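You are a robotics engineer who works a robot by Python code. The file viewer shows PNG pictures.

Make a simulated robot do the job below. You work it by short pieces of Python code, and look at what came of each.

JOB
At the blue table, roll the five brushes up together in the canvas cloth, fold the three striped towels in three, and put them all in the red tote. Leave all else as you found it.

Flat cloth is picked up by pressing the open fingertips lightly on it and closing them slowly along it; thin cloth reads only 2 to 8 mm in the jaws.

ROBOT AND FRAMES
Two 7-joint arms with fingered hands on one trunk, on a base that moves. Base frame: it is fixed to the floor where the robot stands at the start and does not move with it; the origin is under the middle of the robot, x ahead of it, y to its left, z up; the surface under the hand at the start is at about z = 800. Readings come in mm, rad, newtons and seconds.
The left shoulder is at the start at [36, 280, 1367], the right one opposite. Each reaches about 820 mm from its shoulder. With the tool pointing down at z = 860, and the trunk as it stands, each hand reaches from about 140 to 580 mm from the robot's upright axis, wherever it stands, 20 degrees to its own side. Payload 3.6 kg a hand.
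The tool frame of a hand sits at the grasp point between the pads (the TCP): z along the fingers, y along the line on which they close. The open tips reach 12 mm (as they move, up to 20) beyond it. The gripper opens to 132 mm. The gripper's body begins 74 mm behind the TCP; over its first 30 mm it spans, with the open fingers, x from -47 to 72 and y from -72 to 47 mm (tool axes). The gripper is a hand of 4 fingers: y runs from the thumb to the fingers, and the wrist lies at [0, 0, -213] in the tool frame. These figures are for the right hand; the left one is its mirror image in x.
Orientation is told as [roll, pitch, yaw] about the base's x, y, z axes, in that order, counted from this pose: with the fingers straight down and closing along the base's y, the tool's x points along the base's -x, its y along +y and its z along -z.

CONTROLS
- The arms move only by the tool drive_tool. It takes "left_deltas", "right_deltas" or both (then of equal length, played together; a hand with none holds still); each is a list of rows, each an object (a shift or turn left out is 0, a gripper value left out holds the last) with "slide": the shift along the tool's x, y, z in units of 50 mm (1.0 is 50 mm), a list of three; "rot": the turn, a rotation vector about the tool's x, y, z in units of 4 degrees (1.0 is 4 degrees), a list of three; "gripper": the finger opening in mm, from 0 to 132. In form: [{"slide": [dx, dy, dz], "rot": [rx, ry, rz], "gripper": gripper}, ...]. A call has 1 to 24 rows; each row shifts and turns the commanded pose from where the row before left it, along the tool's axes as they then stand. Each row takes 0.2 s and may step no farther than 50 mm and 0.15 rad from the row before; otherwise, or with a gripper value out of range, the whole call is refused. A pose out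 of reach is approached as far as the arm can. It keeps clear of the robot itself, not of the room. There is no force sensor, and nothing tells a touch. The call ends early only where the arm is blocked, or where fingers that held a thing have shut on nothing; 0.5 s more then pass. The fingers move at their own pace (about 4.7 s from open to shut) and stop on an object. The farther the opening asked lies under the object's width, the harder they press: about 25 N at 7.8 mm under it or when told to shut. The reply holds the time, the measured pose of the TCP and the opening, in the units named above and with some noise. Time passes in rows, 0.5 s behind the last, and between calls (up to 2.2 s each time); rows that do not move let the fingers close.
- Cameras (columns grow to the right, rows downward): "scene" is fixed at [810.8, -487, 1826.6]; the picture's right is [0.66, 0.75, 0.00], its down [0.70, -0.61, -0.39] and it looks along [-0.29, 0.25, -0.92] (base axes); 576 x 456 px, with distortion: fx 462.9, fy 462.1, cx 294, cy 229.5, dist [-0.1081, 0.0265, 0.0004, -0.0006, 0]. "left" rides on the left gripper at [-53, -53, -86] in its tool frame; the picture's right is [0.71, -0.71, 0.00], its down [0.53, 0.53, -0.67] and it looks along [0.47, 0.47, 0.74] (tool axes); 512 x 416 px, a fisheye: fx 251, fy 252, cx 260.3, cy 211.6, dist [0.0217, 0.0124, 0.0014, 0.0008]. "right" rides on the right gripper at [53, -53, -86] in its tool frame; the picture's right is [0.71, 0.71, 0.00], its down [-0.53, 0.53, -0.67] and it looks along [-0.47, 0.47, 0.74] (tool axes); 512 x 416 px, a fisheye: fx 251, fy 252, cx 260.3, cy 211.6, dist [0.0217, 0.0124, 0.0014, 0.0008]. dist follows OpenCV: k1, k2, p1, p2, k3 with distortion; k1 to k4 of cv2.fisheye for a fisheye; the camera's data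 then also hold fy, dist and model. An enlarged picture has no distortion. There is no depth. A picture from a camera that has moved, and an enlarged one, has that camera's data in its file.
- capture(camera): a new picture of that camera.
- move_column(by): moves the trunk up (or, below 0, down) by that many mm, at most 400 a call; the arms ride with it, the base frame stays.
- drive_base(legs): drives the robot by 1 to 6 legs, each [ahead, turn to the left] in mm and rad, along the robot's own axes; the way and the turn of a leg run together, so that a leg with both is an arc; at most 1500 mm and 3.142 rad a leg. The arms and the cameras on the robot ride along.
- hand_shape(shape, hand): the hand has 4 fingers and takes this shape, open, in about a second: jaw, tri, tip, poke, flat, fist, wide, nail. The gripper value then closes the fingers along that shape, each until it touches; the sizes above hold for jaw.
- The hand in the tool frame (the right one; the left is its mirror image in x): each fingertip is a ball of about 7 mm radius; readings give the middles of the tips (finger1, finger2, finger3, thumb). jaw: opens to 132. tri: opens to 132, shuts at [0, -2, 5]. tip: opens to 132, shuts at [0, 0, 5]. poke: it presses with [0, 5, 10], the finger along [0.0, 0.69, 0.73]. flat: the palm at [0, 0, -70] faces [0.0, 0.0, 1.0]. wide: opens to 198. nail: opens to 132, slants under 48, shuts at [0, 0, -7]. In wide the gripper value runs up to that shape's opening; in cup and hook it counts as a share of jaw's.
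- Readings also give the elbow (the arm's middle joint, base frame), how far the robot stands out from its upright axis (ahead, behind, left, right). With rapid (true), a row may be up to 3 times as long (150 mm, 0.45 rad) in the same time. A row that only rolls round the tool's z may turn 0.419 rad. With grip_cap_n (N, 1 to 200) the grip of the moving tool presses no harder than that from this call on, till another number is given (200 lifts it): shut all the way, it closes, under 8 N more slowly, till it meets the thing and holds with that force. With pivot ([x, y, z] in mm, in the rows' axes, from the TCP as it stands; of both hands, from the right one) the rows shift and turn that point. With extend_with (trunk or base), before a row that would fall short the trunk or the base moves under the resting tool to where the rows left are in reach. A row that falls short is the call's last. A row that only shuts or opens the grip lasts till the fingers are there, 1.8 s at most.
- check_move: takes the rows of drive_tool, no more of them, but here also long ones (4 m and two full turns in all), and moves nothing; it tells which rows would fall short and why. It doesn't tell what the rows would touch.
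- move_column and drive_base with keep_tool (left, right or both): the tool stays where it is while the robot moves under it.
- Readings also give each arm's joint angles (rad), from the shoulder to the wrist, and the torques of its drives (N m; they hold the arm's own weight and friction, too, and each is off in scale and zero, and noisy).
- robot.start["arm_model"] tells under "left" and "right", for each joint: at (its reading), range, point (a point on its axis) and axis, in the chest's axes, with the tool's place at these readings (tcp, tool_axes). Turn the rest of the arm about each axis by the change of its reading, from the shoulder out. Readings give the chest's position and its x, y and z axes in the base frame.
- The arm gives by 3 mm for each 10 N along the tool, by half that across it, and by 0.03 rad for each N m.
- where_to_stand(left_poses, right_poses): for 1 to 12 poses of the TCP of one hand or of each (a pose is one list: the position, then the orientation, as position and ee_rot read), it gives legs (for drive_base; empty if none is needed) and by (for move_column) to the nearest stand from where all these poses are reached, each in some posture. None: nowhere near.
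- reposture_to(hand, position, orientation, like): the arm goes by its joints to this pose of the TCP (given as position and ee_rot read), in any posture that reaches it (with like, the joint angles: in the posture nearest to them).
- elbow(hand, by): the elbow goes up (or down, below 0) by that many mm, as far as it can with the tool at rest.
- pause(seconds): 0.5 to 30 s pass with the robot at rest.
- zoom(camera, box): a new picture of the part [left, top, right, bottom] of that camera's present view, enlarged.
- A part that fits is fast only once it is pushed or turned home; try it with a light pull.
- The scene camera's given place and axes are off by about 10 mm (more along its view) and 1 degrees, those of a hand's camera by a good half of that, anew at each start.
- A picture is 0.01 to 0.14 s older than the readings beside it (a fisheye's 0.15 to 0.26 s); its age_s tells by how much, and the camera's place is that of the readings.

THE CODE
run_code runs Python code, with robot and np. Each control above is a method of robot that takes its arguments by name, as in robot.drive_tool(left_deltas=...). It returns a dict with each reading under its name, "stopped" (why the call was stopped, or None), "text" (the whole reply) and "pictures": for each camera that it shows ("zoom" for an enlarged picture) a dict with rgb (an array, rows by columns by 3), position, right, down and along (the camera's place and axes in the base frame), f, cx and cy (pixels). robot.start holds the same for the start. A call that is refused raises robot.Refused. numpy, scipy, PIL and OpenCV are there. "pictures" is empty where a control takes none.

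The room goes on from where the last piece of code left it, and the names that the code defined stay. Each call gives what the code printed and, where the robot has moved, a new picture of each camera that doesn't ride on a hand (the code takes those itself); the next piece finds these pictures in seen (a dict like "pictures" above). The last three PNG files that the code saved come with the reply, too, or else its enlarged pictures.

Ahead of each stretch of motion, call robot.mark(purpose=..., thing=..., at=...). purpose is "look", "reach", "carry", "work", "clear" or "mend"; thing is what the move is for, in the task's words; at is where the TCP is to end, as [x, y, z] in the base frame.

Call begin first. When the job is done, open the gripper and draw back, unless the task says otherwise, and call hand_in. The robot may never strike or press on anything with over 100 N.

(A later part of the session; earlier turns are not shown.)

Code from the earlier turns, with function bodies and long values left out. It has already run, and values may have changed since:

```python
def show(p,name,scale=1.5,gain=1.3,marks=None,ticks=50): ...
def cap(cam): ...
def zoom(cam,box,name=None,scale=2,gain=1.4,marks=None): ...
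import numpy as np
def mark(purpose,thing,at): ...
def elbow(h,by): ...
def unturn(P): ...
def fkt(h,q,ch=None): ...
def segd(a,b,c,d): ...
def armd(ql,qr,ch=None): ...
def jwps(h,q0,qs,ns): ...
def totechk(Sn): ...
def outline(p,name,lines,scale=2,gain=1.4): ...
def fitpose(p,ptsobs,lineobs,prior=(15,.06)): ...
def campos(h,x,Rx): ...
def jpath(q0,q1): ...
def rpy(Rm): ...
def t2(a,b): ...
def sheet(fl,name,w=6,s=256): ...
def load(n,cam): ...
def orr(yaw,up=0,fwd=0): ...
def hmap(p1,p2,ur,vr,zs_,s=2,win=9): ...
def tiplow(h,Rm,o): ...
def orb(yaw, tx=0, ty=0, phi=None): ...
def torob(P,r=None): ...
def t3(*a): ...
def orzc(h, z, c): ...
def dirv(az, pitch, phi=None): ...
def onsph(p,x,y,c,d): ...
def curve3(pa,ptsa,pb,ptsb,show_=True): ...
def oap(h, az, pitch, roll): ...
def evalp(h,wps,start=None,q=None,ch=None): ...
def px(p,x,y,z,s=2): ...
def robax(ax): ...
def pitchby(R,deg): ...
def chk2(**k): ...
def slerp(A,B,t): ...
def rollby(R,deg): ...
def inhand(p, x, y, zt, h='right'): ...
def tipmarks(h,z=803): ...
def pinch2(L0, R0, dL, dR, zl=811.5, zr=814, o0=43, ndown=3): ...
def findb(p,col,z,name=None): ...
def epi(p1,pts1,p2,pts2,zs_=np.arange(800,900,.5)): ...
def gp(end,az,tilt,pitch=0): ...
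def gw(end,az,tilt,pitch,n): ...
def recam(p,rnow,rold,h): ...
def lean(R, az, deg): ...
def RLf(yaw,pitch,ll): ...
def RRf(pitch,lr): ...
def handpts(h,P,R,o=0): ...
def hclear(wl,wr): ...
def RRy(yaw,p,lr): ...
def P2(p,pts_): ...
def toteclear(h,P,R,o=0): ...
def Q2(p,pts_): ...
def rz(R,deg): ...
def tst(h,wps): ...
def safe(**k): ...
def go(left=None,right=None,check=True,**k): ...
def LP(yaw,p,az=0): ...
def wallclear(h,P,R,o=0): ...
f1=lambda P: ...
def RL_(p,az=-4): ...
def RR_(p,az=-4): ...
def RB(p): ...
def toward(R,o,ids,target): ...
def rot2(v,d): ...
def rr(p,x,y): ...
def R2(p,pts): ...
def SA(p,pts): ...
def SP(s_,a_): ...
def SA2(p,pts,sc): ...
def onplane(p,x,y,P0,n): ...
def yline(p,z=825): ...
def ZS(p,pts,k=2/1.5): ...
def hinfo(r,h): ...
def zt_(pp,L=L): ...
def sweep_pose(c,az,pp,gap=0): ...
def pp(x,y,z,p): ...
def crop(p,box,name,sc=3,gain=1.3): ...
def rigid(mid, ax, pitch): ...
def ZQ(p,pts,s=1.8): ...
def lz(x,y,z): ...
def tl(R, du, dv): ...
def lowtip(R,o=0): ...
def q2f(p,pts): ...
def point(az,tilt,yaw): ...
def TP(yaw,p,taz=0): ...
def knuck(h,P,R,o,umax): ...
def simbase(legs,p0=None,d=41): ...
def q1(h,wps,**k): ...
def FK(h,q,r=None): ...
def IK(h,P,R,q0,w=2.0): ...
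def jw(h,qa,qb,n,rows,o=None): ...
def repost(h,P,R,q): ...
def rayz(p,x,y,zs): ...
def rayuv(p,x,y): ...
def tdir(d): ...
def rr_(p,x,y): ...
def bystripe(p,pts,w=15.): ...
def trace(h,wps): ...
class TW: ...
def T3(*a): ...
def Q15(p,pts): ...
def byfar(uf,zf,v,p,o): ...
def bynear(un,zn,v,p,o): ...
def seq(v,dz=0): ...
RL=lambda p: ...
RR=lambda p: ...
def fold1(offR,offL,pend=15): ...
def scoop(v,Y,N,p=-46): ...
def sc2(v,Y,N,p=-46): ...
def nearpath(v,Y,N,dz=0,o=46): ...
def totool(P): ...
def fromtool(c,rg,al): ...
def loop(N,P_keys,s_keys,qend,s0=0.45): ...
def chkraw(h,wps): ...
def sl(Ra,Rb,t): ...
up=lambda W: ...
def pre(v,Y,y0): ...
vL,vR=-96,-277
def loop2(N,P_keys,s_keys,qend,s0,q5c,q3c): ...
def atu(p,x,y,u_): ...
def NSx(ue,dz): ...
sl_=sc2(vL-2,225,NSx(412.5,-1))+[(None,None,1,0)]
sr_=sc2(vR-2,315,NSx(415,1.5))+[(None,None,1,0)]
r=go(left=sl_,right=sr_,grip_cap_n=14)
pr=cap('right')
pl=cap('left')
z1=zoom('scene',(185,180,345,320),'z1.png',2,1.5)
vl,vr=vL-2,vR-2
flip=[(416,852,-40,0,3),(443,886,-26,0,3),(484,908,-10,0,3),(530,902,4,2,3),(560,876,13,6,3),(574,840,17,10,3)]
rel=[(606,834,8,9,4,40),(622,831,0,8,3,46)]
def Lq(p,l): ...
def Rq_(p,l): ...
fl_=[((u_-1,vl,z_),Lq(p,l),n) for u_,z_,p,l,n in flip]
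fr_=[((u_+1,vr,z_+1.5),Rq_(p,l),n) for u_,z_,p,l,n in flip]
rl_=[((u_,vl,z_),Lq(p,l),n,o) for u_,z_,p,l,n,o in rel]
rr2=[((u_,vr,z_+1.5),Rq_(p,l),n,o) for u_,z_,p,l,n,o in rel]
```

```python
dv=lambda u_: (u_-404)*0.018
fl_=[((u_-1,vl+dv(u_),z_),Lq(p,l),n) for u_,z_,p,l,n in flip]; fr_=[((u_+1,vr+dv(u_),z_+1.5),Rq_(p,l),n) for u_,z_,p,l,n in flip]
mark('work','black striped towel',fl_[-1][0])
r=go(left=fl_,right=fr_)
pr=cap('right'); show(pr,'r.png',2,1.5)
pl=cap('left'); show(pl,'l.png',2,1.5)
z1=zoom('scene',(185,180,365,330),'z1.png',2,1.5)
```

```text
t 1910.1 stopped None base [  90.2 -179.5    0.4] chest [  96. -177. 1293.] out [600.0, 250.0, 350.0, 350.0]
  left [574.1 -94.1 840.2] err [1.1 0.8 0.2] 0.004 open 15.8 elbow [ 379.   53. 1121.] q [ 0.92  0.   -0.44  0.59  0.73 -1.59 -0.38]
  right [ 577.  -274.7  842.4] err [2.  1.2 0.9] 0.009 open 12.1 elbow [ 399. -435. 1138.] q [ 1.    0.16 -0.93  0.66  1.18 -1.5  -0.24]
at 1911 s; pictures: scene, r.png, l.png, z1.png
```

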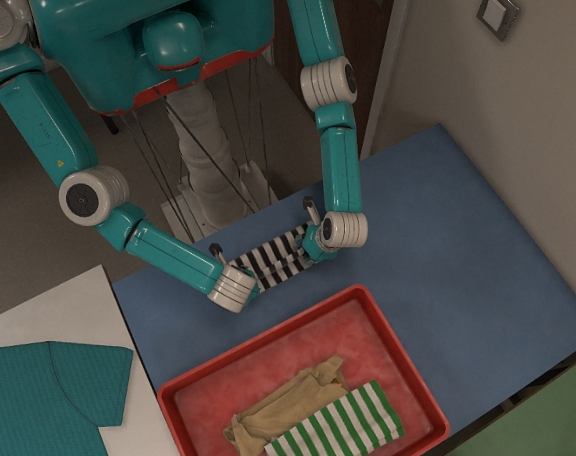

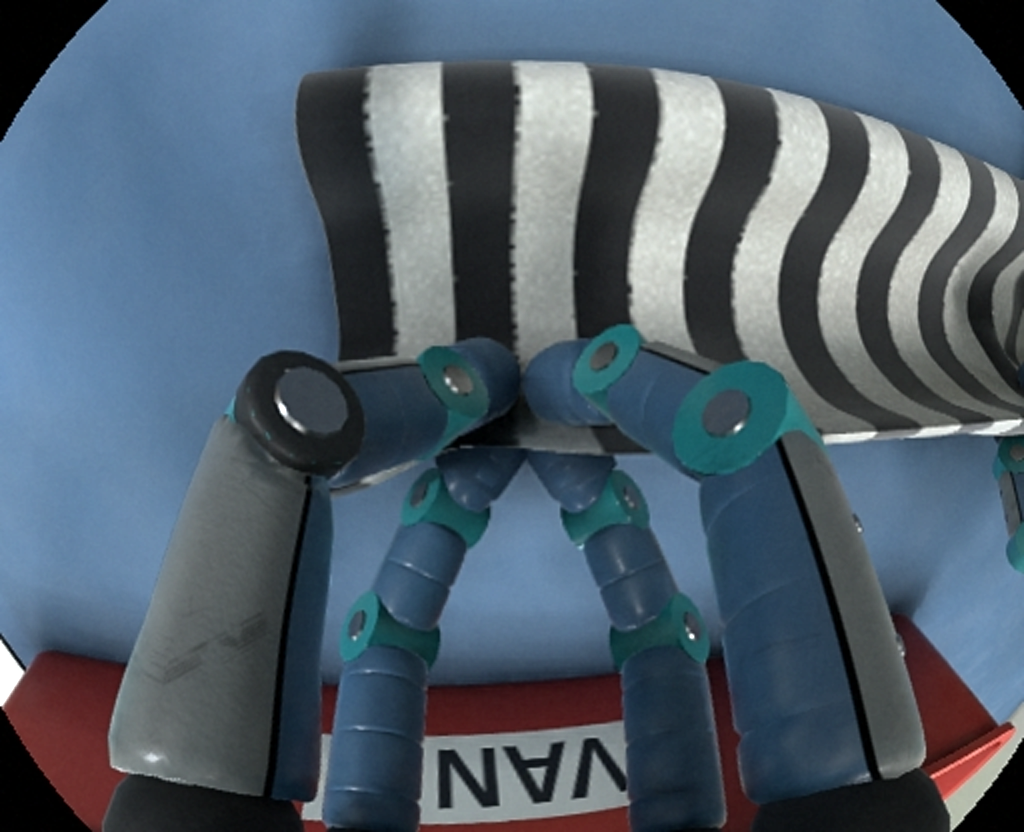

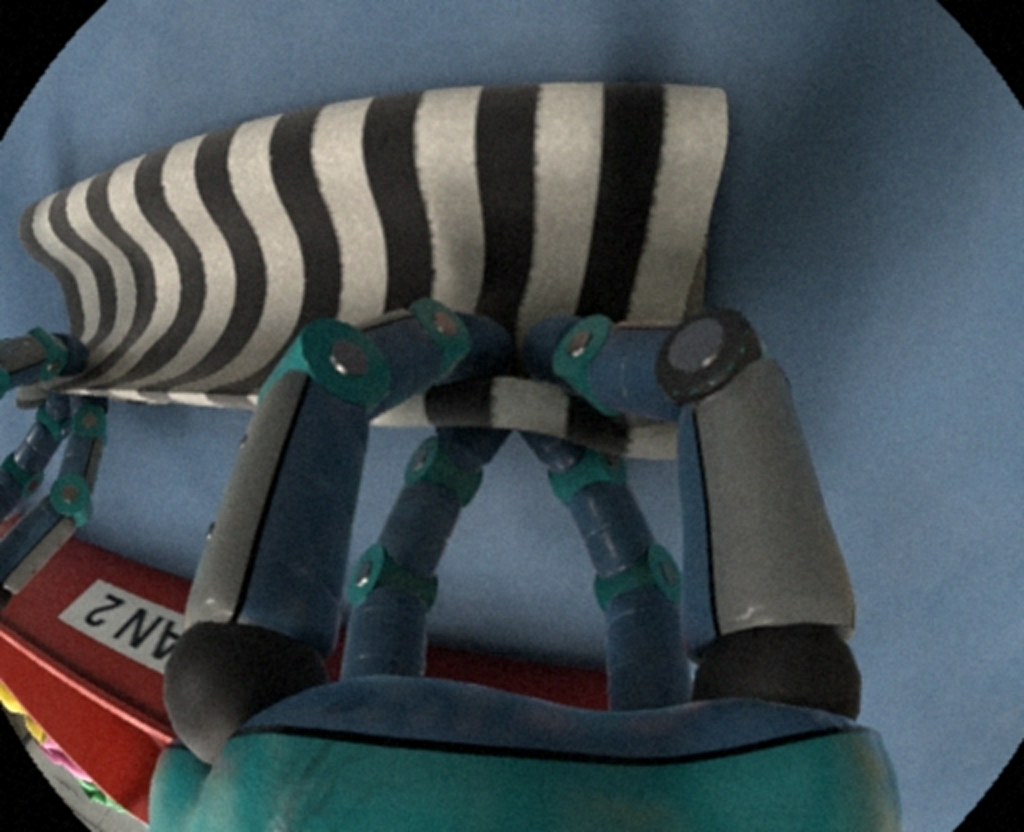

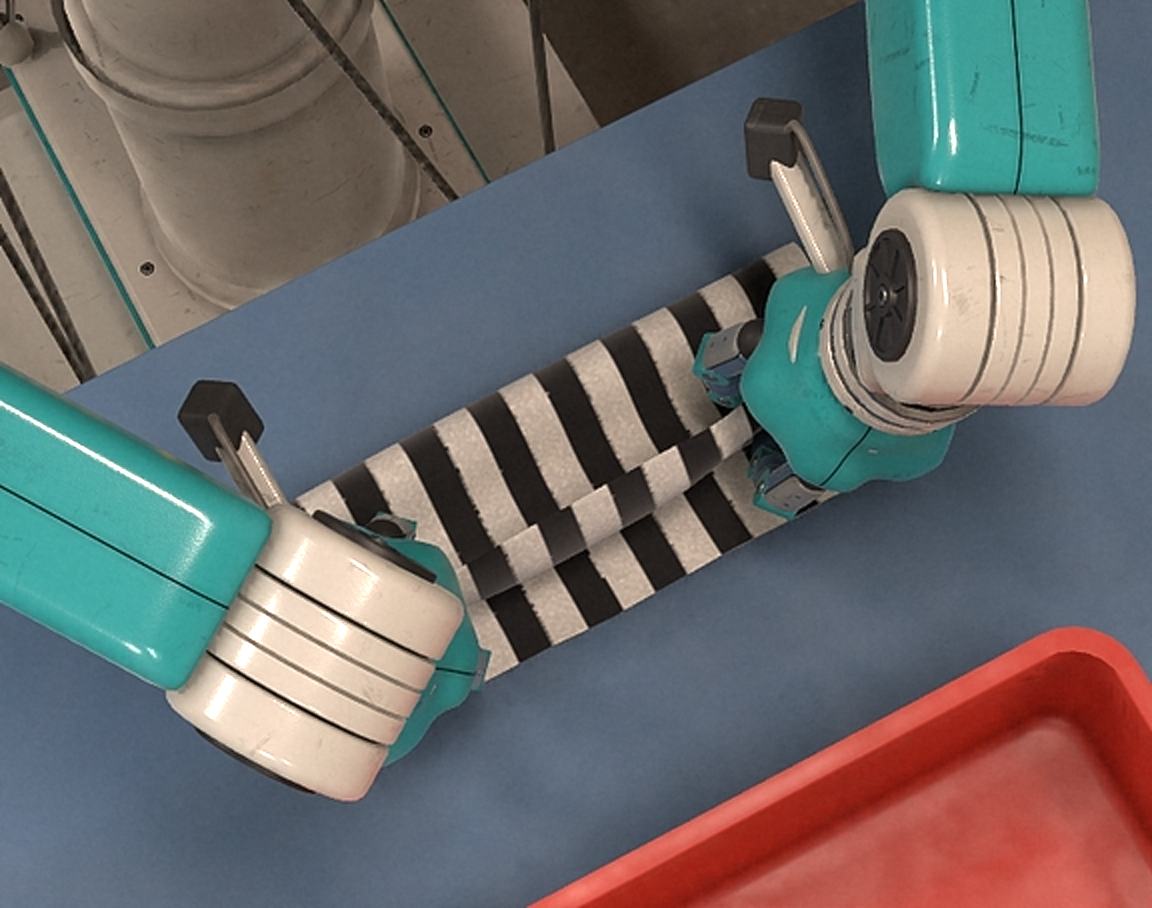

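```python
print('crease',Q2(z1,[(793,243,815),(500,392,815),(297,498,815)]),'far',Q2(z1,[(620,611,803)]))
rl_=[(None,None,1,28)]+[((u_,vl+3,z_),Lq(p,l),n,o) for u_,z_,p,l,n,o in rel]; rr2=[(None,None,1,28)]+[((u_,vr+3,z_+1.5),Rq_(p,l),n,o) for u_,z_,p,l,n,o in rel]
mark('clear','black striped towel',rl_[-1][0])
r=go(left=rl_,right=rr2)
pr=cap('right'); show(pr,'r.png',2,1.5)
pl=cap('left'); show(pl,'l.png',2,1.5)
z1=zoom('scene',(185,180,365,330),'z1.png',2,1.5)
```

```text
crease [(505, -51), (505, -184), (506, -274)] far [(604, -184)]
t 1913.5 stopped None base [  90.2 -179.5    0.4] chest [  96. -177. 1293.] out [580.0, 250.0, 350.0, 360.0]
  left [622.3 -94.  832.2] err [0.3 1.  1.2] 0.002 open 44.6 elbow [ 368.   66. 1104.] q [ 0.86  0.03 -0.5   0.74  0.59 -1.39 -0.28]
  right [ 623.2 -274.   834. ] err [1.2 2.  1.5] 0.008 open 43.7 elbow [ 394. -453. 1130.] q [ 0.96  0.21 -0.98  0.8   1.01 -1.28 -0.11]
at 1913 s; pictures: scene, r.png, l.png, z1.png
```

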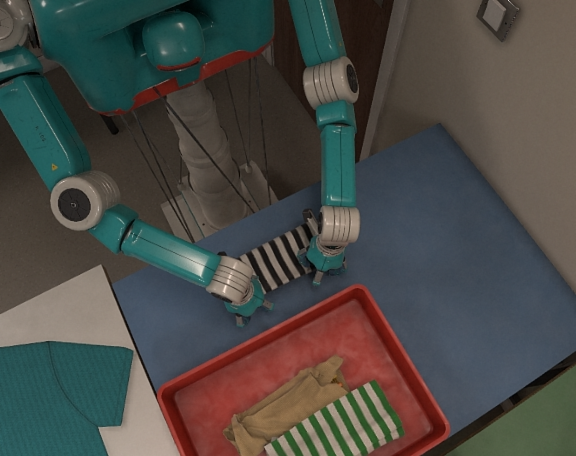

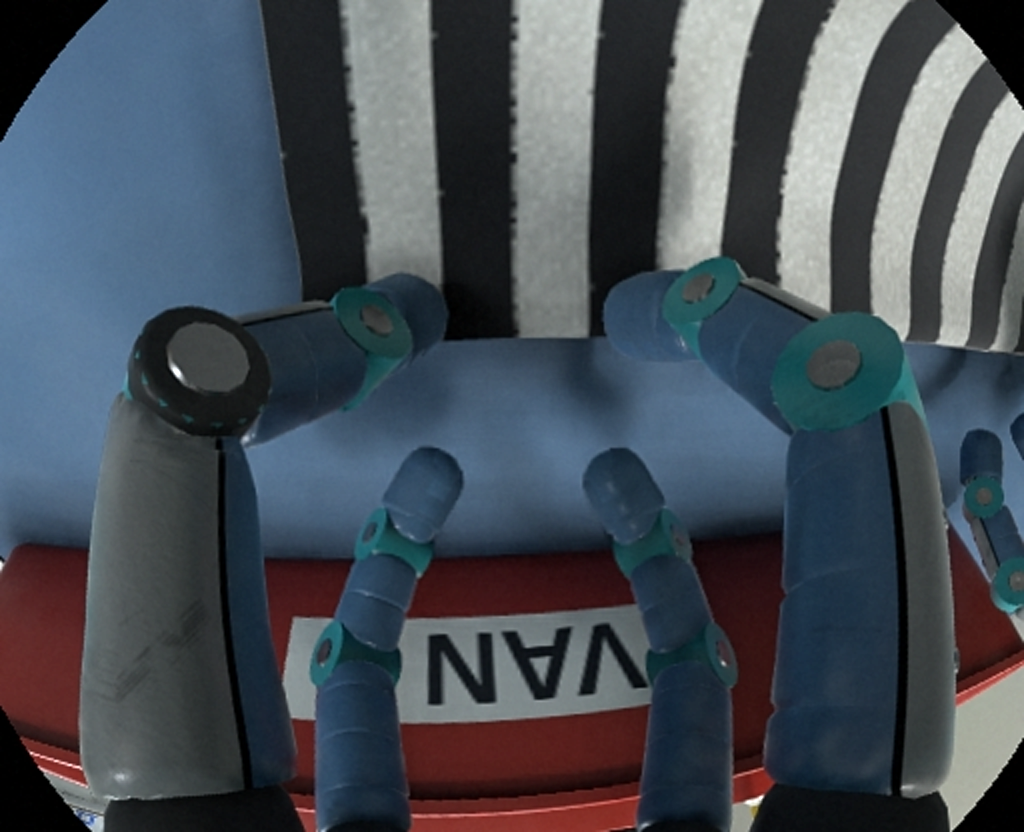

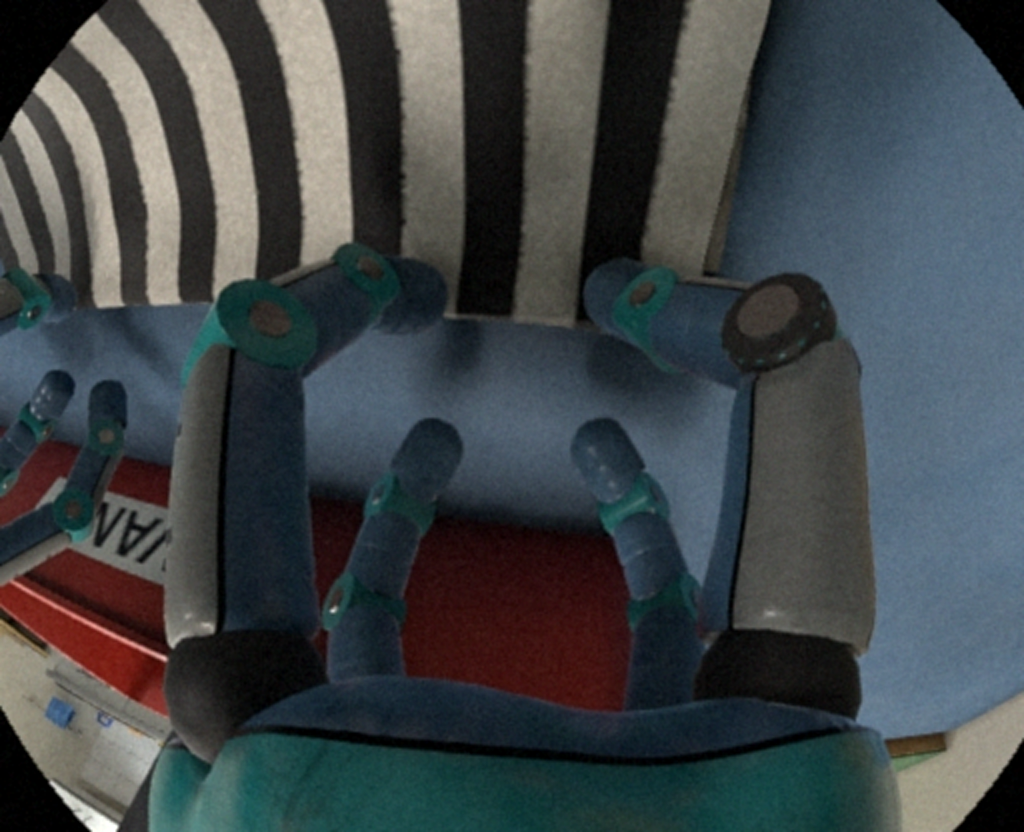

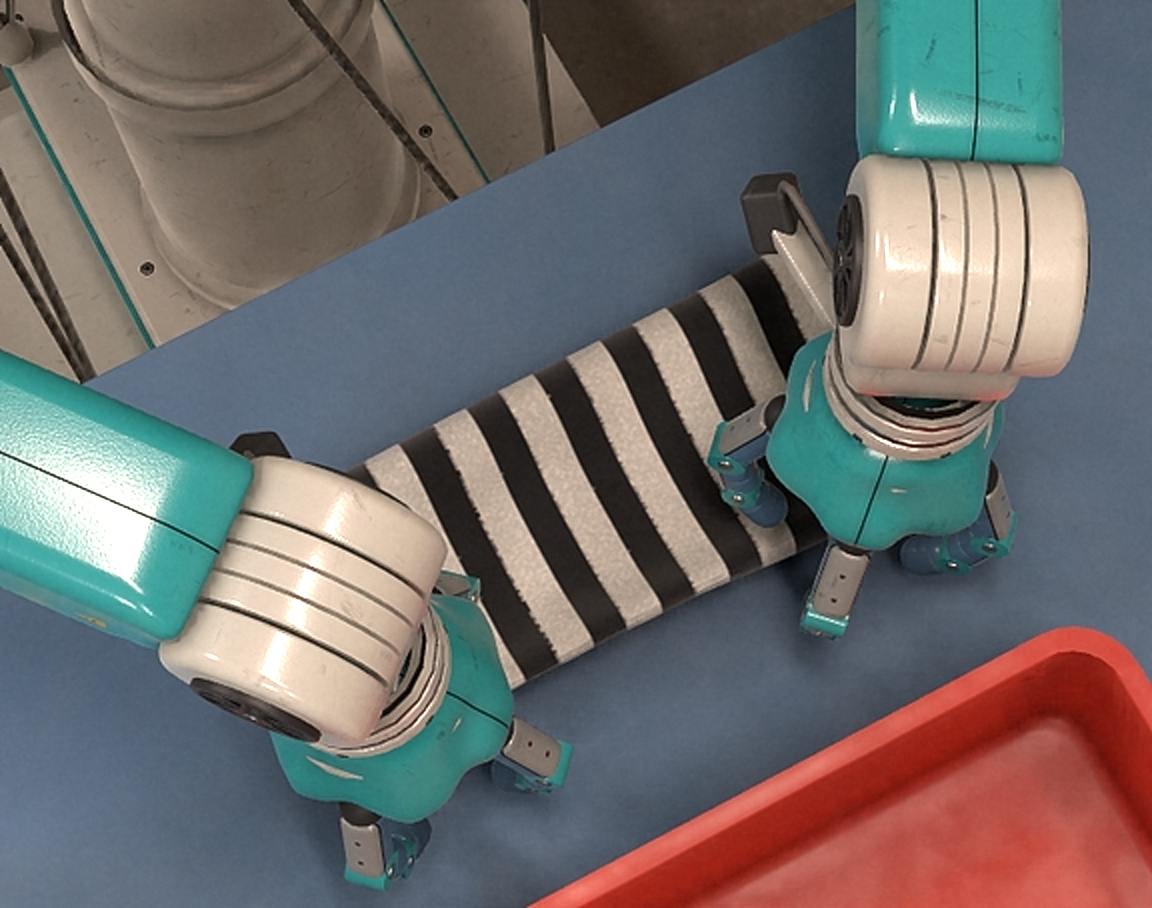

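```python
print('front',Q2(z1,[(515,688,808),(665,612,808),(795,555,808)]))
wl=[((577,-95,832),TP(225,0,0),4,40),((572,-95,814.5),TP(225,0,0),3,40),((454,-95,814.5),TP(225,0,0),10,40),((452,-95,846),TP(225,-6,0),2,50)]
wr=[((578,-273,834),TP(315,0,0),4,40),((573,-273,817.5),TP(315,0,0),3,40),((455,-273,817.5),TP(315,0,0),10,40),((453,-273,848),TP(315,-6,0),2,50)]
tst('left',wl); tst('right',wr)
mark('work','black striped towel',(454,-95,814))
r=go(left=wl,right=wr,smooth=False)
z1=zoom('scene',(180,175,340,305),'z1.png',2,1.5)
pr=cap('right'); show(pr,'r.png',2,1.5)
pl=cap('left'); show(pl,'l.png',2,1.5)
```

```text
front [(612, -234), (614, -169), (618, -114)]
left q [ 0.37  0.16 -0.77  1.71  0.29 -1.77  0.12] elbow vmax 126 zmin 1010 rob [ 161.  304. 1010.] err 0.1 ['every row is in reach']
right q [ 0.68  0.45 -1.15  1.76  0.69 -1.55  0.52] elbow vmax -464 zmin 1073 rob [ 242. -367. 1078.] err 0.0 ['every row is in reach']
t 1917.7 stopped None base [  90.2 -179.5    0.4] chest [  96. -177. 1293.] out [410.0, 250.0, 370.0, 430.0]
  left [452.8 -93.7 845.8] err [ 0.8  1.3 -0.2] 0.002 open 50.0 elbow [ 247.  126. 1010.] q [ 0.37  0.16 -0.77  1.71  0.29 -1.77  0.11]
  right [ 455.4 -271.9  847.6] err [ 2.4  1.1 -0.4] 0.009 open 49.0 elbow [ 339. -547. 1083.] q [ 0.7   0.46 -1.18  1.77  0.7  -1.53  0.53]
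at 1918 s; pictures: scene, z1.png, r.png, l.png
```

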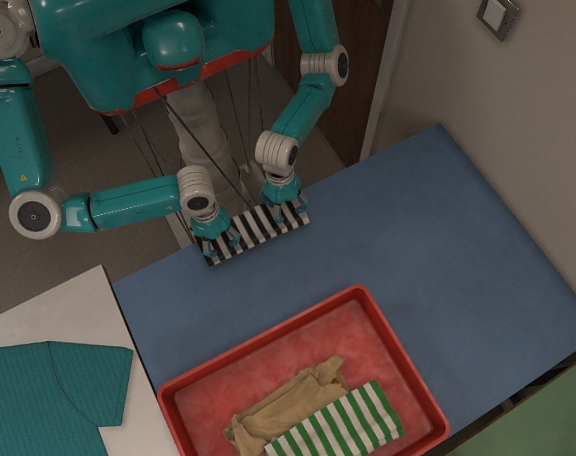

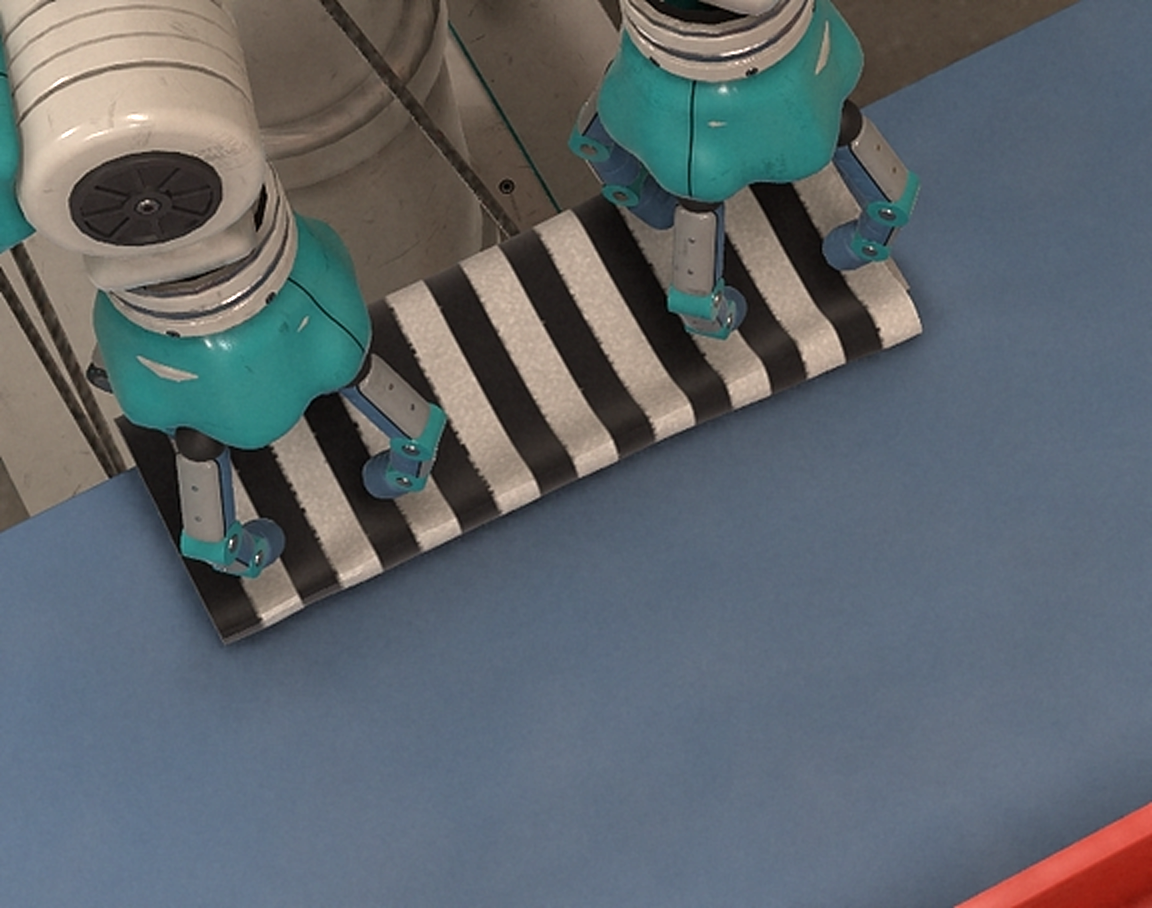

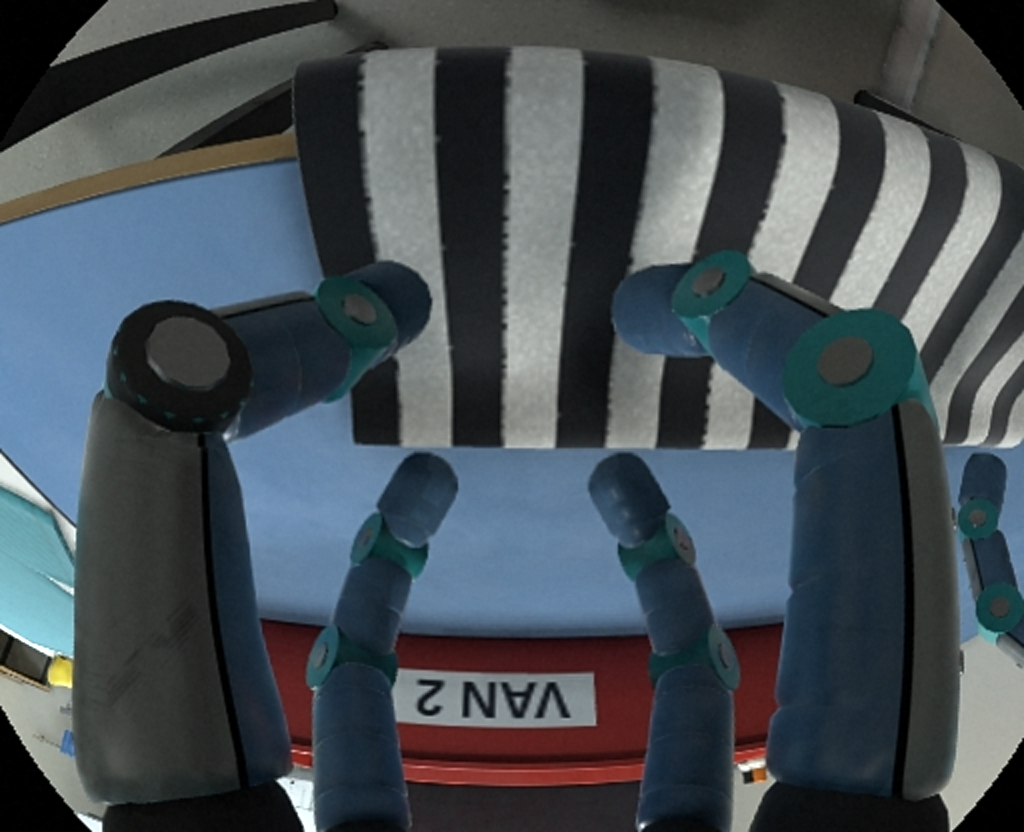

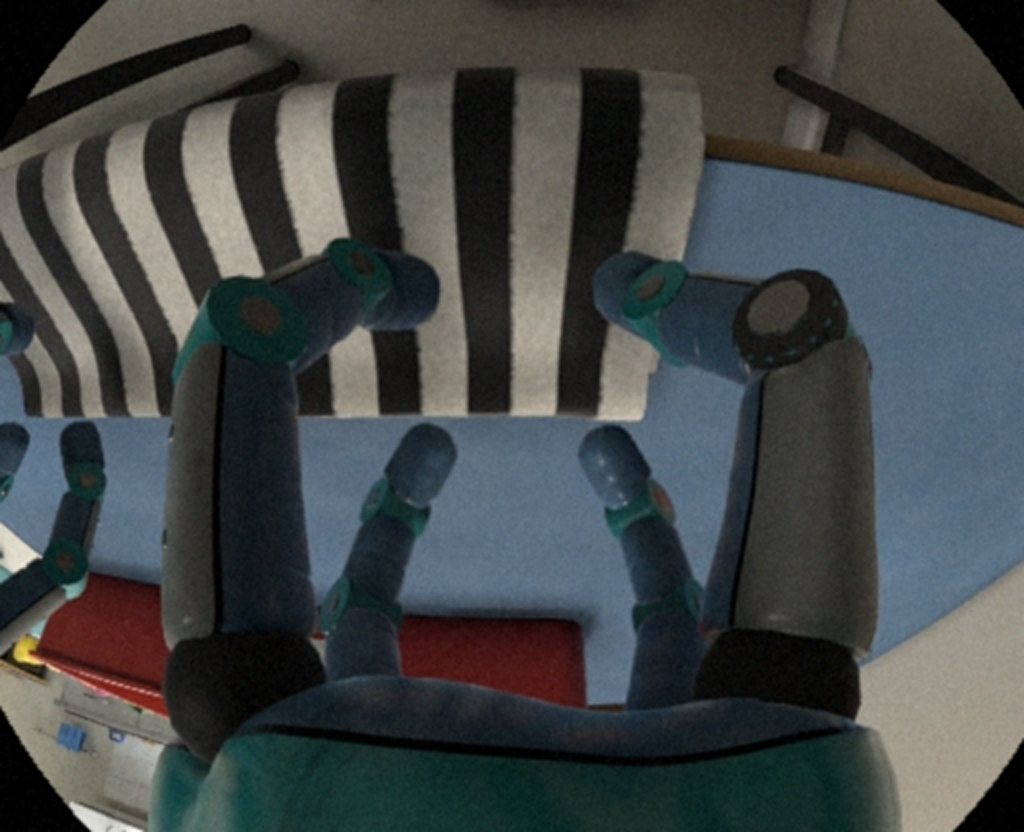

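```python
print('front',Q2(z1,[(222,643,808),(922,330,808)]),'crease',Q2(z1,[(117,420,805),(500,245,805)]))
print('R cam crease',Q2(pr,[(296,70,803),(520,45,803),(800,85,803)]),'table edge',Q2(pr,[(296,158,801),(100,198,801)]))
print('L cam crease',Q2(pl,[(697,85,803),(480,68,803),(200,105,803)]),'table edge',Q2(pl,[(705,157,801),(900,188,801)]))
vl,vr=-96,-275
wl=[((425,vl,858),TP(225,-22,0),4,68),(byfar(414,846,vl,-40,86),TP(225,-40,0),4,86)]
wr=[((425,vr,858),TP(315,-22,0),4,68),(byfar(414,846,vr,-40,86),TP(315,-40,0),4,86)]
mark('reach','black striped towel',wl[-1][0])
r=go(left=wl,right=wr)
pr=cap('right'); show(pr,'r.png',2,1.5)
pl=cap('left'); show(pl,'l.png',2,1.5)
z1=zoom('scene',(180,175,340,305),'z1.png',2,1.5)
```

```text
front [(491, -319), (505, -54)] crease [(398, -317), (402, -170)]
R cam crease [(397, -319), (395, -273), (396, -214)] table edge [(417, -324), (418, -385)]
L cam crease [(395, -52), (393, -101), (393, -171)] table edge [(413, -46), (412, 16)]
t 1919.8 stopped None base [  90.3 -179.6    0.4] chest [  95. -177. 1292.] out [330.0, 250.0, 420.0, 440.0]
  left [384.3 -94.6 826.9] err [ 0.6  1.4 -0.2] 0.004 open 85.0 elbow [151. 178. 991.] q [ 0.09  0.32 -1.2   1.94 -0.47 -1.45  0.48]
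  right [ 386.3 -274.1  826.8] err [ 2.6  0.9 -0.3] 0.012 open 85.3 elbow [ 272. -560. 1038.] q [ 0.49  0.46 -1.58  1.99 -0.24 -1.59  0.94]
at 1920 s; pictures: scene, r.png, l.png, z1.png
```

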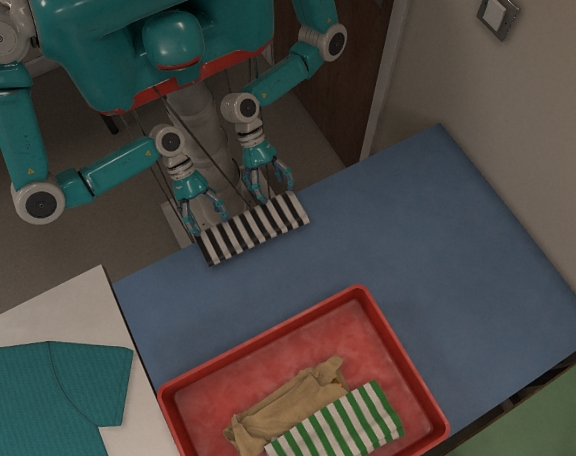

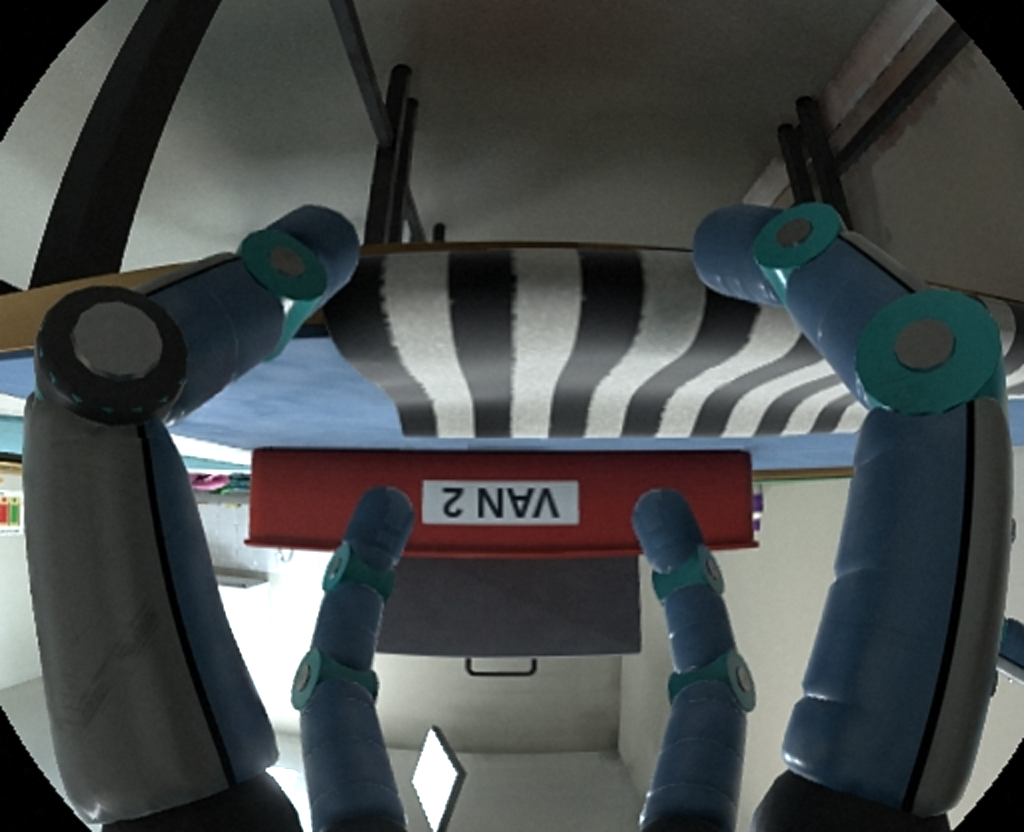

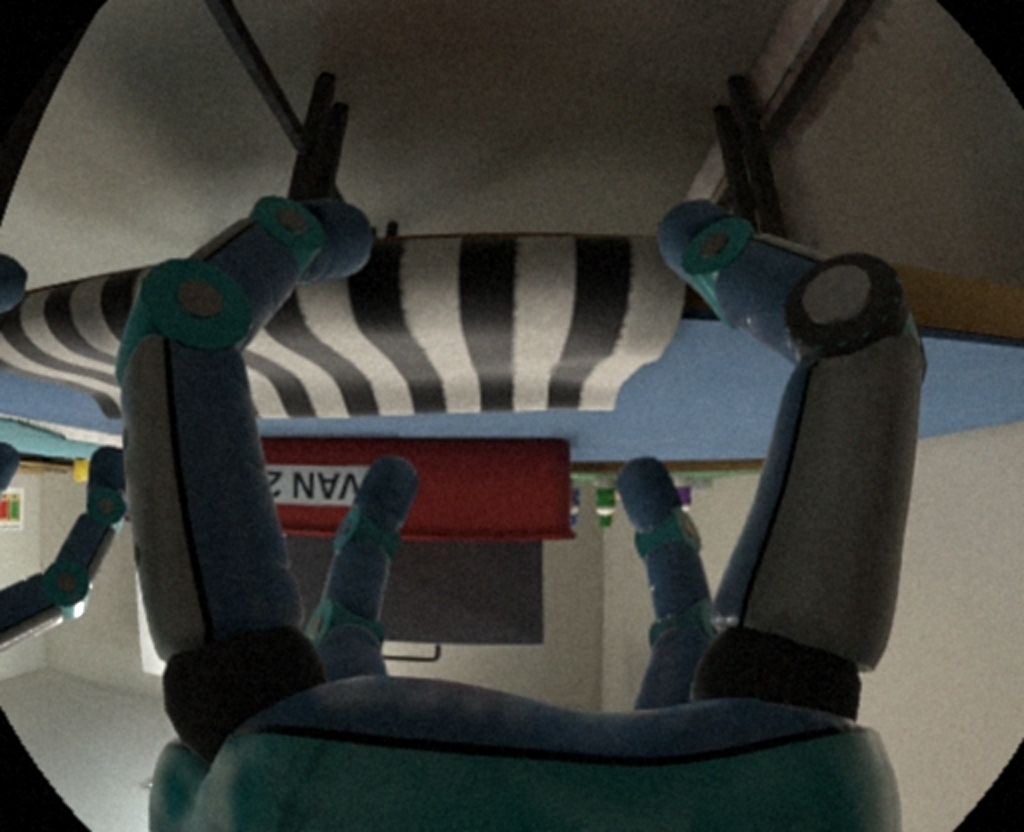

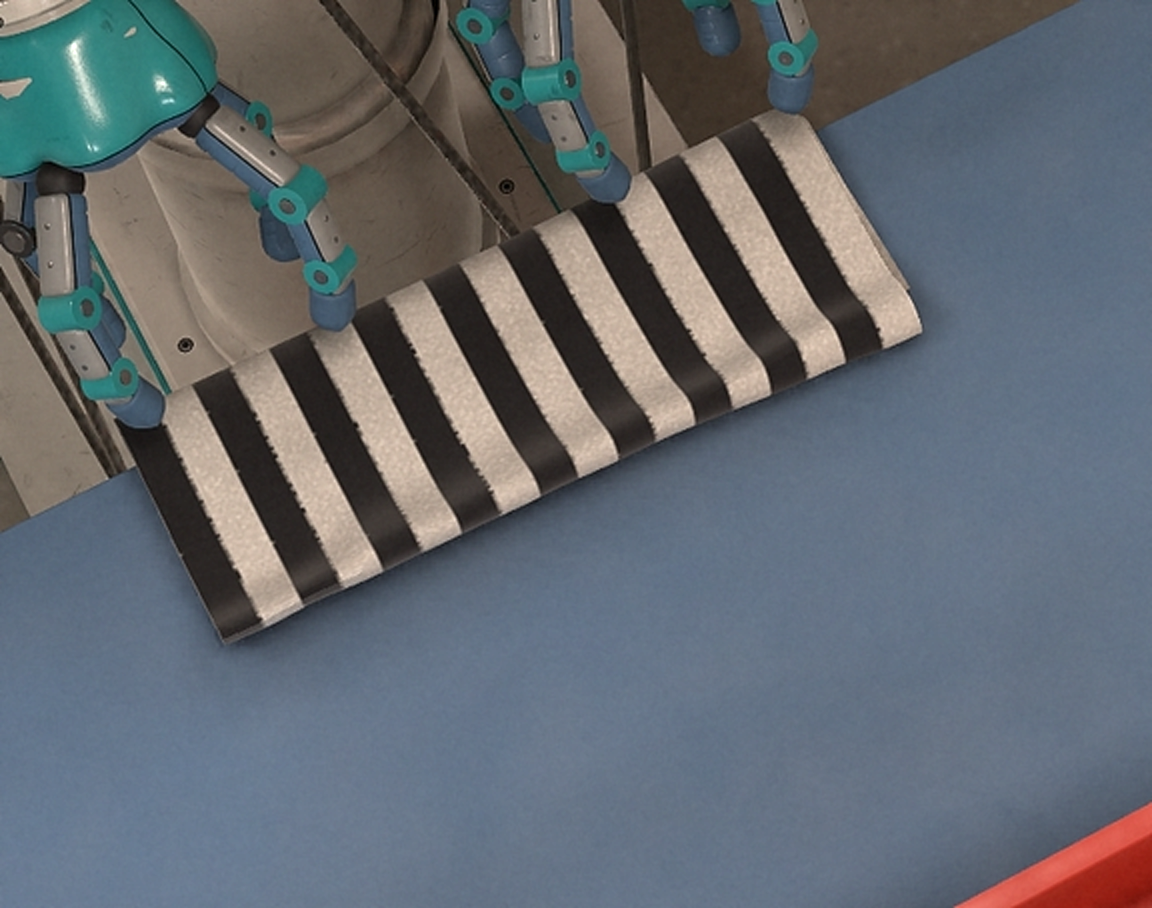

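```python
print('R',[atu(pr,520,248,u_) for u_ in (395,400)],'L',[atu(pl,500,236,u_) for u_ in (392,397)])
def NSy(ue,dz): return [(ue+a,b+dz,c,d) for a,b,c,d in [(-48,768,90,3),(-11,766,90,3),(-10,778,74,3),(-10,792,50,4),(-11,803,26,4),(-12,809,4,4)]]
sl_=sc2(vl,225,NSy(412.5,-1))+[(None,None,1,0)]; sr_=sc2(vr,315,NSy(415,1.5))+[(None,None,1,0)]
mark('reach','black striped towel',sl_[-2][0])
r=go(left=sl_,right=sr_,grip_cap_n=14)
print(r['left_fingertips'],r['right_fingertips'])
pr=cap('right'); show(pr,'r.png',2,1.5)
pl=cap('left'); show(pl,'l.png',2,1.5)
z1=zoom('scene',(180,175,340,305),'z1.png',2,1.5)
```

```text
R [[395.0, -274.6, 785.5], [400.0, -274.6, 783.0]] L [[392.0, -97.7, 784.3], [397.0, -98.0, 781.5]]
t 1924.9 stopped None base [  90.2 -179.5    0.4] chest [  95. -177. 1292.] out [330.0, 250.0, 420.0, 440.0]
  left [401.5 -94.9 815.6] err [ 0.2  1.1 -0.4] 0.007 open 14.9 elbow [154. 178. 992.] q [ 0.1   0.32 -1.23  1.85 -0.59 -1.35  0.56]
  right [ 406.3 -273.4  818.3] err [ 2.5  1.6 -0.2] 0.006 open 20.3 elbow [ 271. -555. 1036.] q [ 0.49  0.44 -1.6   1.9  -0.35 -1.55  0.97]
[[-9.8, -0.6, 3.4], [-0.1, 10.4, 2.8], [9.4, 0.0, 3.3], [-0.5, -12.5, 3.9]] [[11.3, 0.3, 2.2], [-0.6, 11.1, 2.9], [-8.6, 0.4, 1.8], [-0.3, -12.6, 3.0]]
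at 1925 s; pictures: scene, r.png, l.png, z1.png
```

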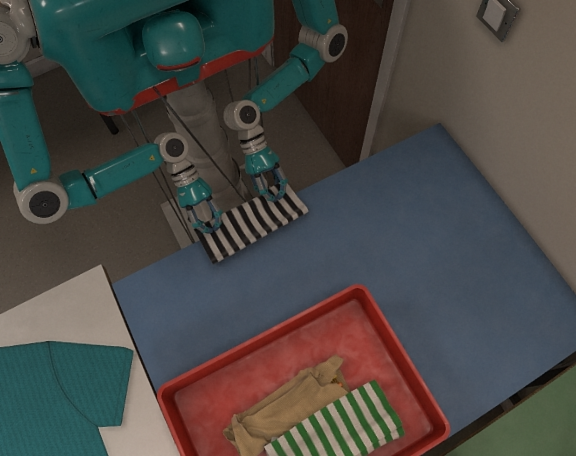

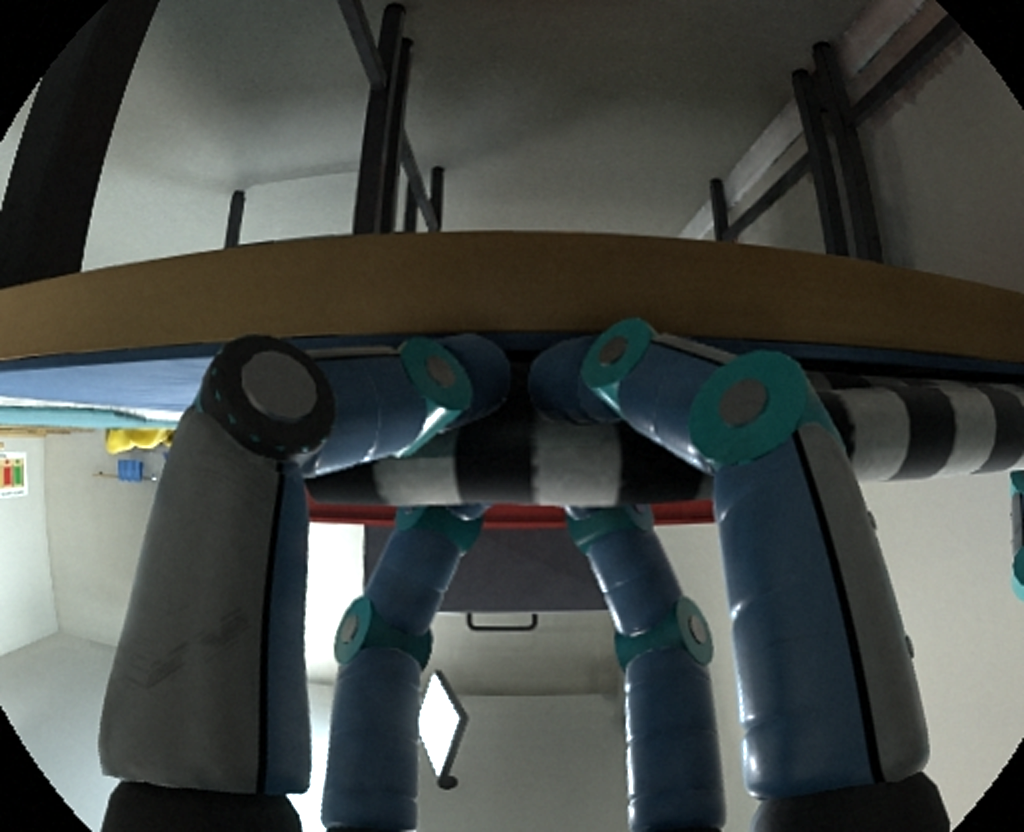

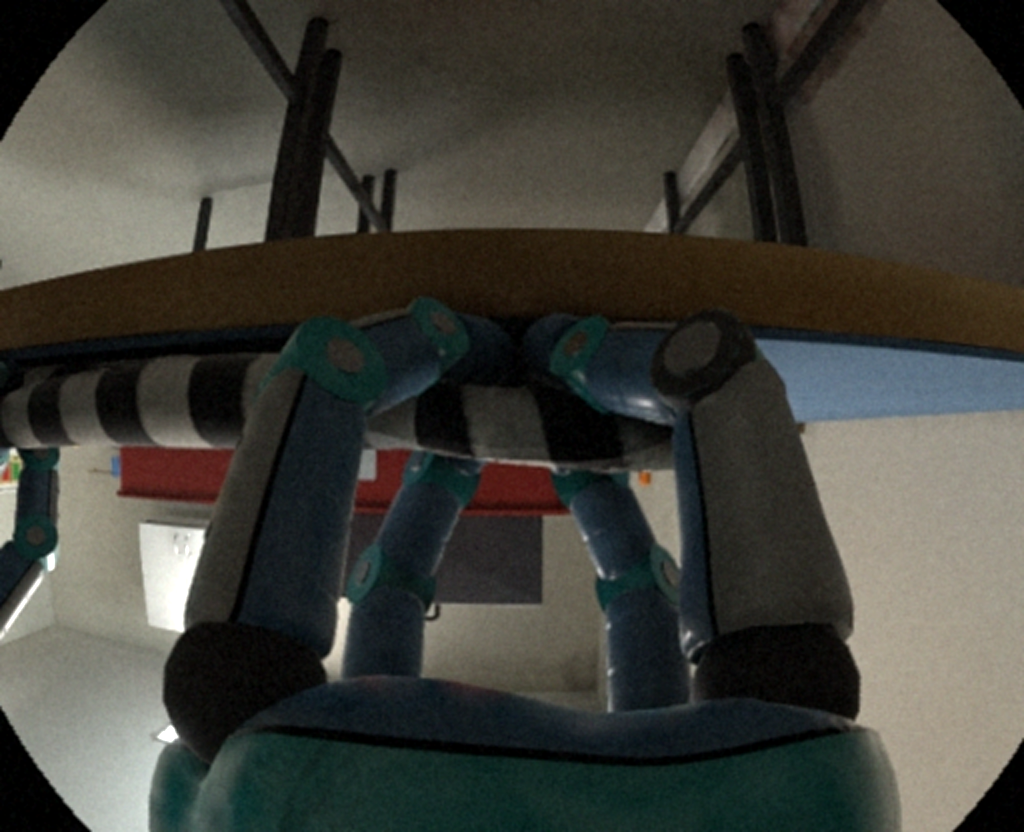

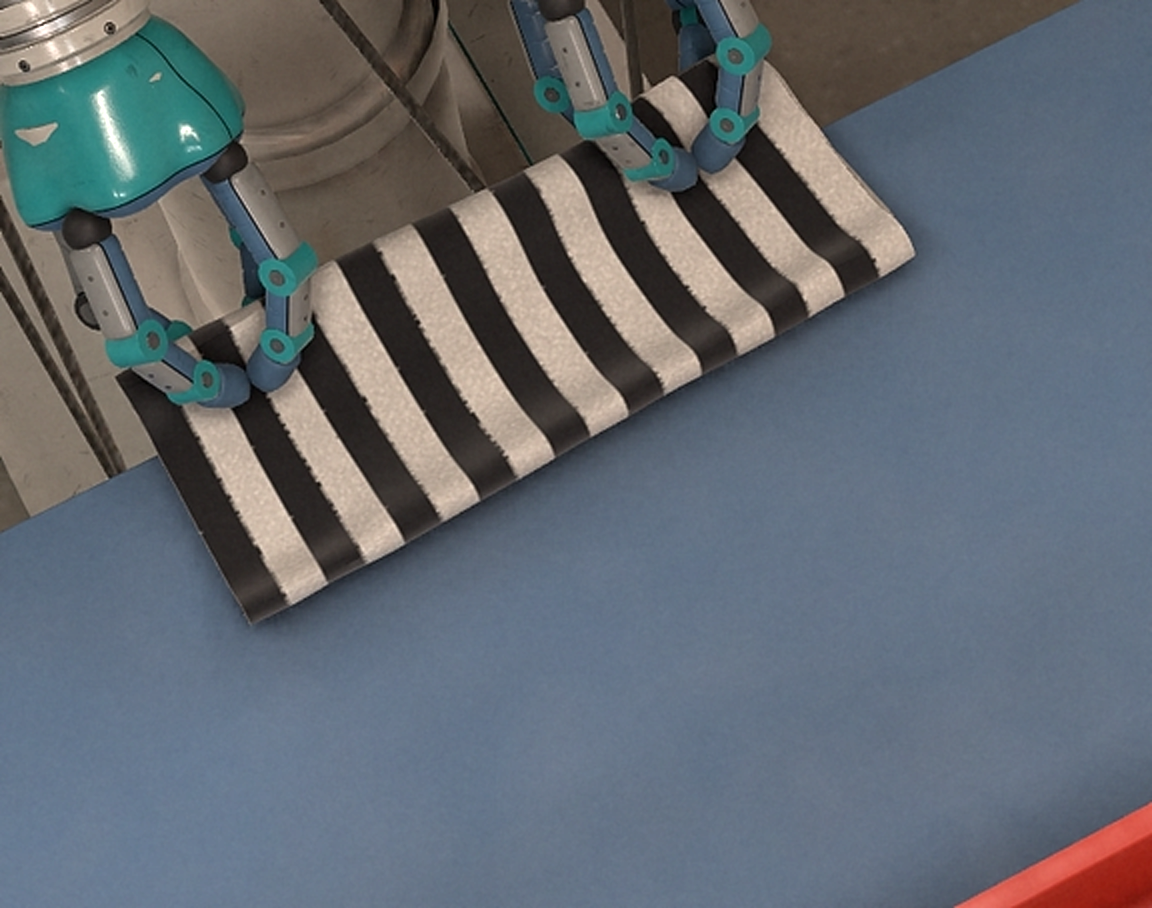

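```python
wl=[((412,vl,865),TP(225,-46,0),3),((450,-100,930),TP(225,-46,0),3),((540,-122,1000),TP(225,-46,-1),4),((660,-150,1014),TP(225,-46,-2.5),4),((757,-165,1012),TP(225,-46,-3),4)]
wr=[((414,vr,867),TP(315,-46,0),3),((451,-279,932),TP(315,-46,0),3),((538,-301,1002),TP(315,-46,-1),4),((654,-329,1016),TP(315,-46,-2.5),4),((749,-343.5,1014),TP(315,-46,-3),4)]
tst('left',wl[:4]); tst('right',wr[:4]); tst('left',wl); tst('right',wr)
mark('carry','black striped towel',wl[-1][0])
r=go(left=wl,right=wr)
pr=cap('right'); show(pr,'r.png',2,1.5)
pl=cap('left'); show(pl,'l.png',2,1.5)
z1=zoom('scene',(200,230,440,456),'z1.png',2,1.5)
```

```text
left q [ 0.75  0.08 -0.71  1.52 -0.04 -1.45  0.09] elbow vmax 178 zmin 992 rob [ 258.  260. 1077.] err 0.1 ['every row is in reach']
right q [ 0.91  0.65 -1.06  1.81  0.33 -1.4   0.53] elbow vmax -558 zmin 1039 rob [ 287. -407. 1159.] err 0.0 ['every row is in reach']
left q [ 1.02 -0.02 -0.62  0.96  0.06 -1.13  0.04] elbow vmax 178 zmin 992 rob [ 301.  214. 1141.] err 0.0 ['every row is in reach']
right q [ 1.03  0.56 -1.04  1.39  0.43 -1.15  0.37] elbow vmax -552 zmin 1039 rob [ 312. -374. 1178.] err 0.0 ['every row is in reach']
t 1929.1 stopped None base [  90.2 -179.5    0.4] chest [  95. -177. 1292.] out [680.0, 250.0, 350.0, 450.0]
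  left [ 756.9 -164.  1012.6] err [-0.1  1.   0.6] 0.007 open 11.3 elbow [ 389.   38. 1139.] q [ 1.01 -0.01 -0.62  0.98  0.04 -1.14  0.04]
  right [ 750.3 -341.7 1015.7] err [1.3 1.8 1.7] 0.011 open 14.8 elbow [ 405. -552. 1178.] q [ 1.03  0.56 -1.03  1.4   0.43 -1.15  0.37]
at 1930 s; pictures: scene, r.png, l.png, z1.png
```

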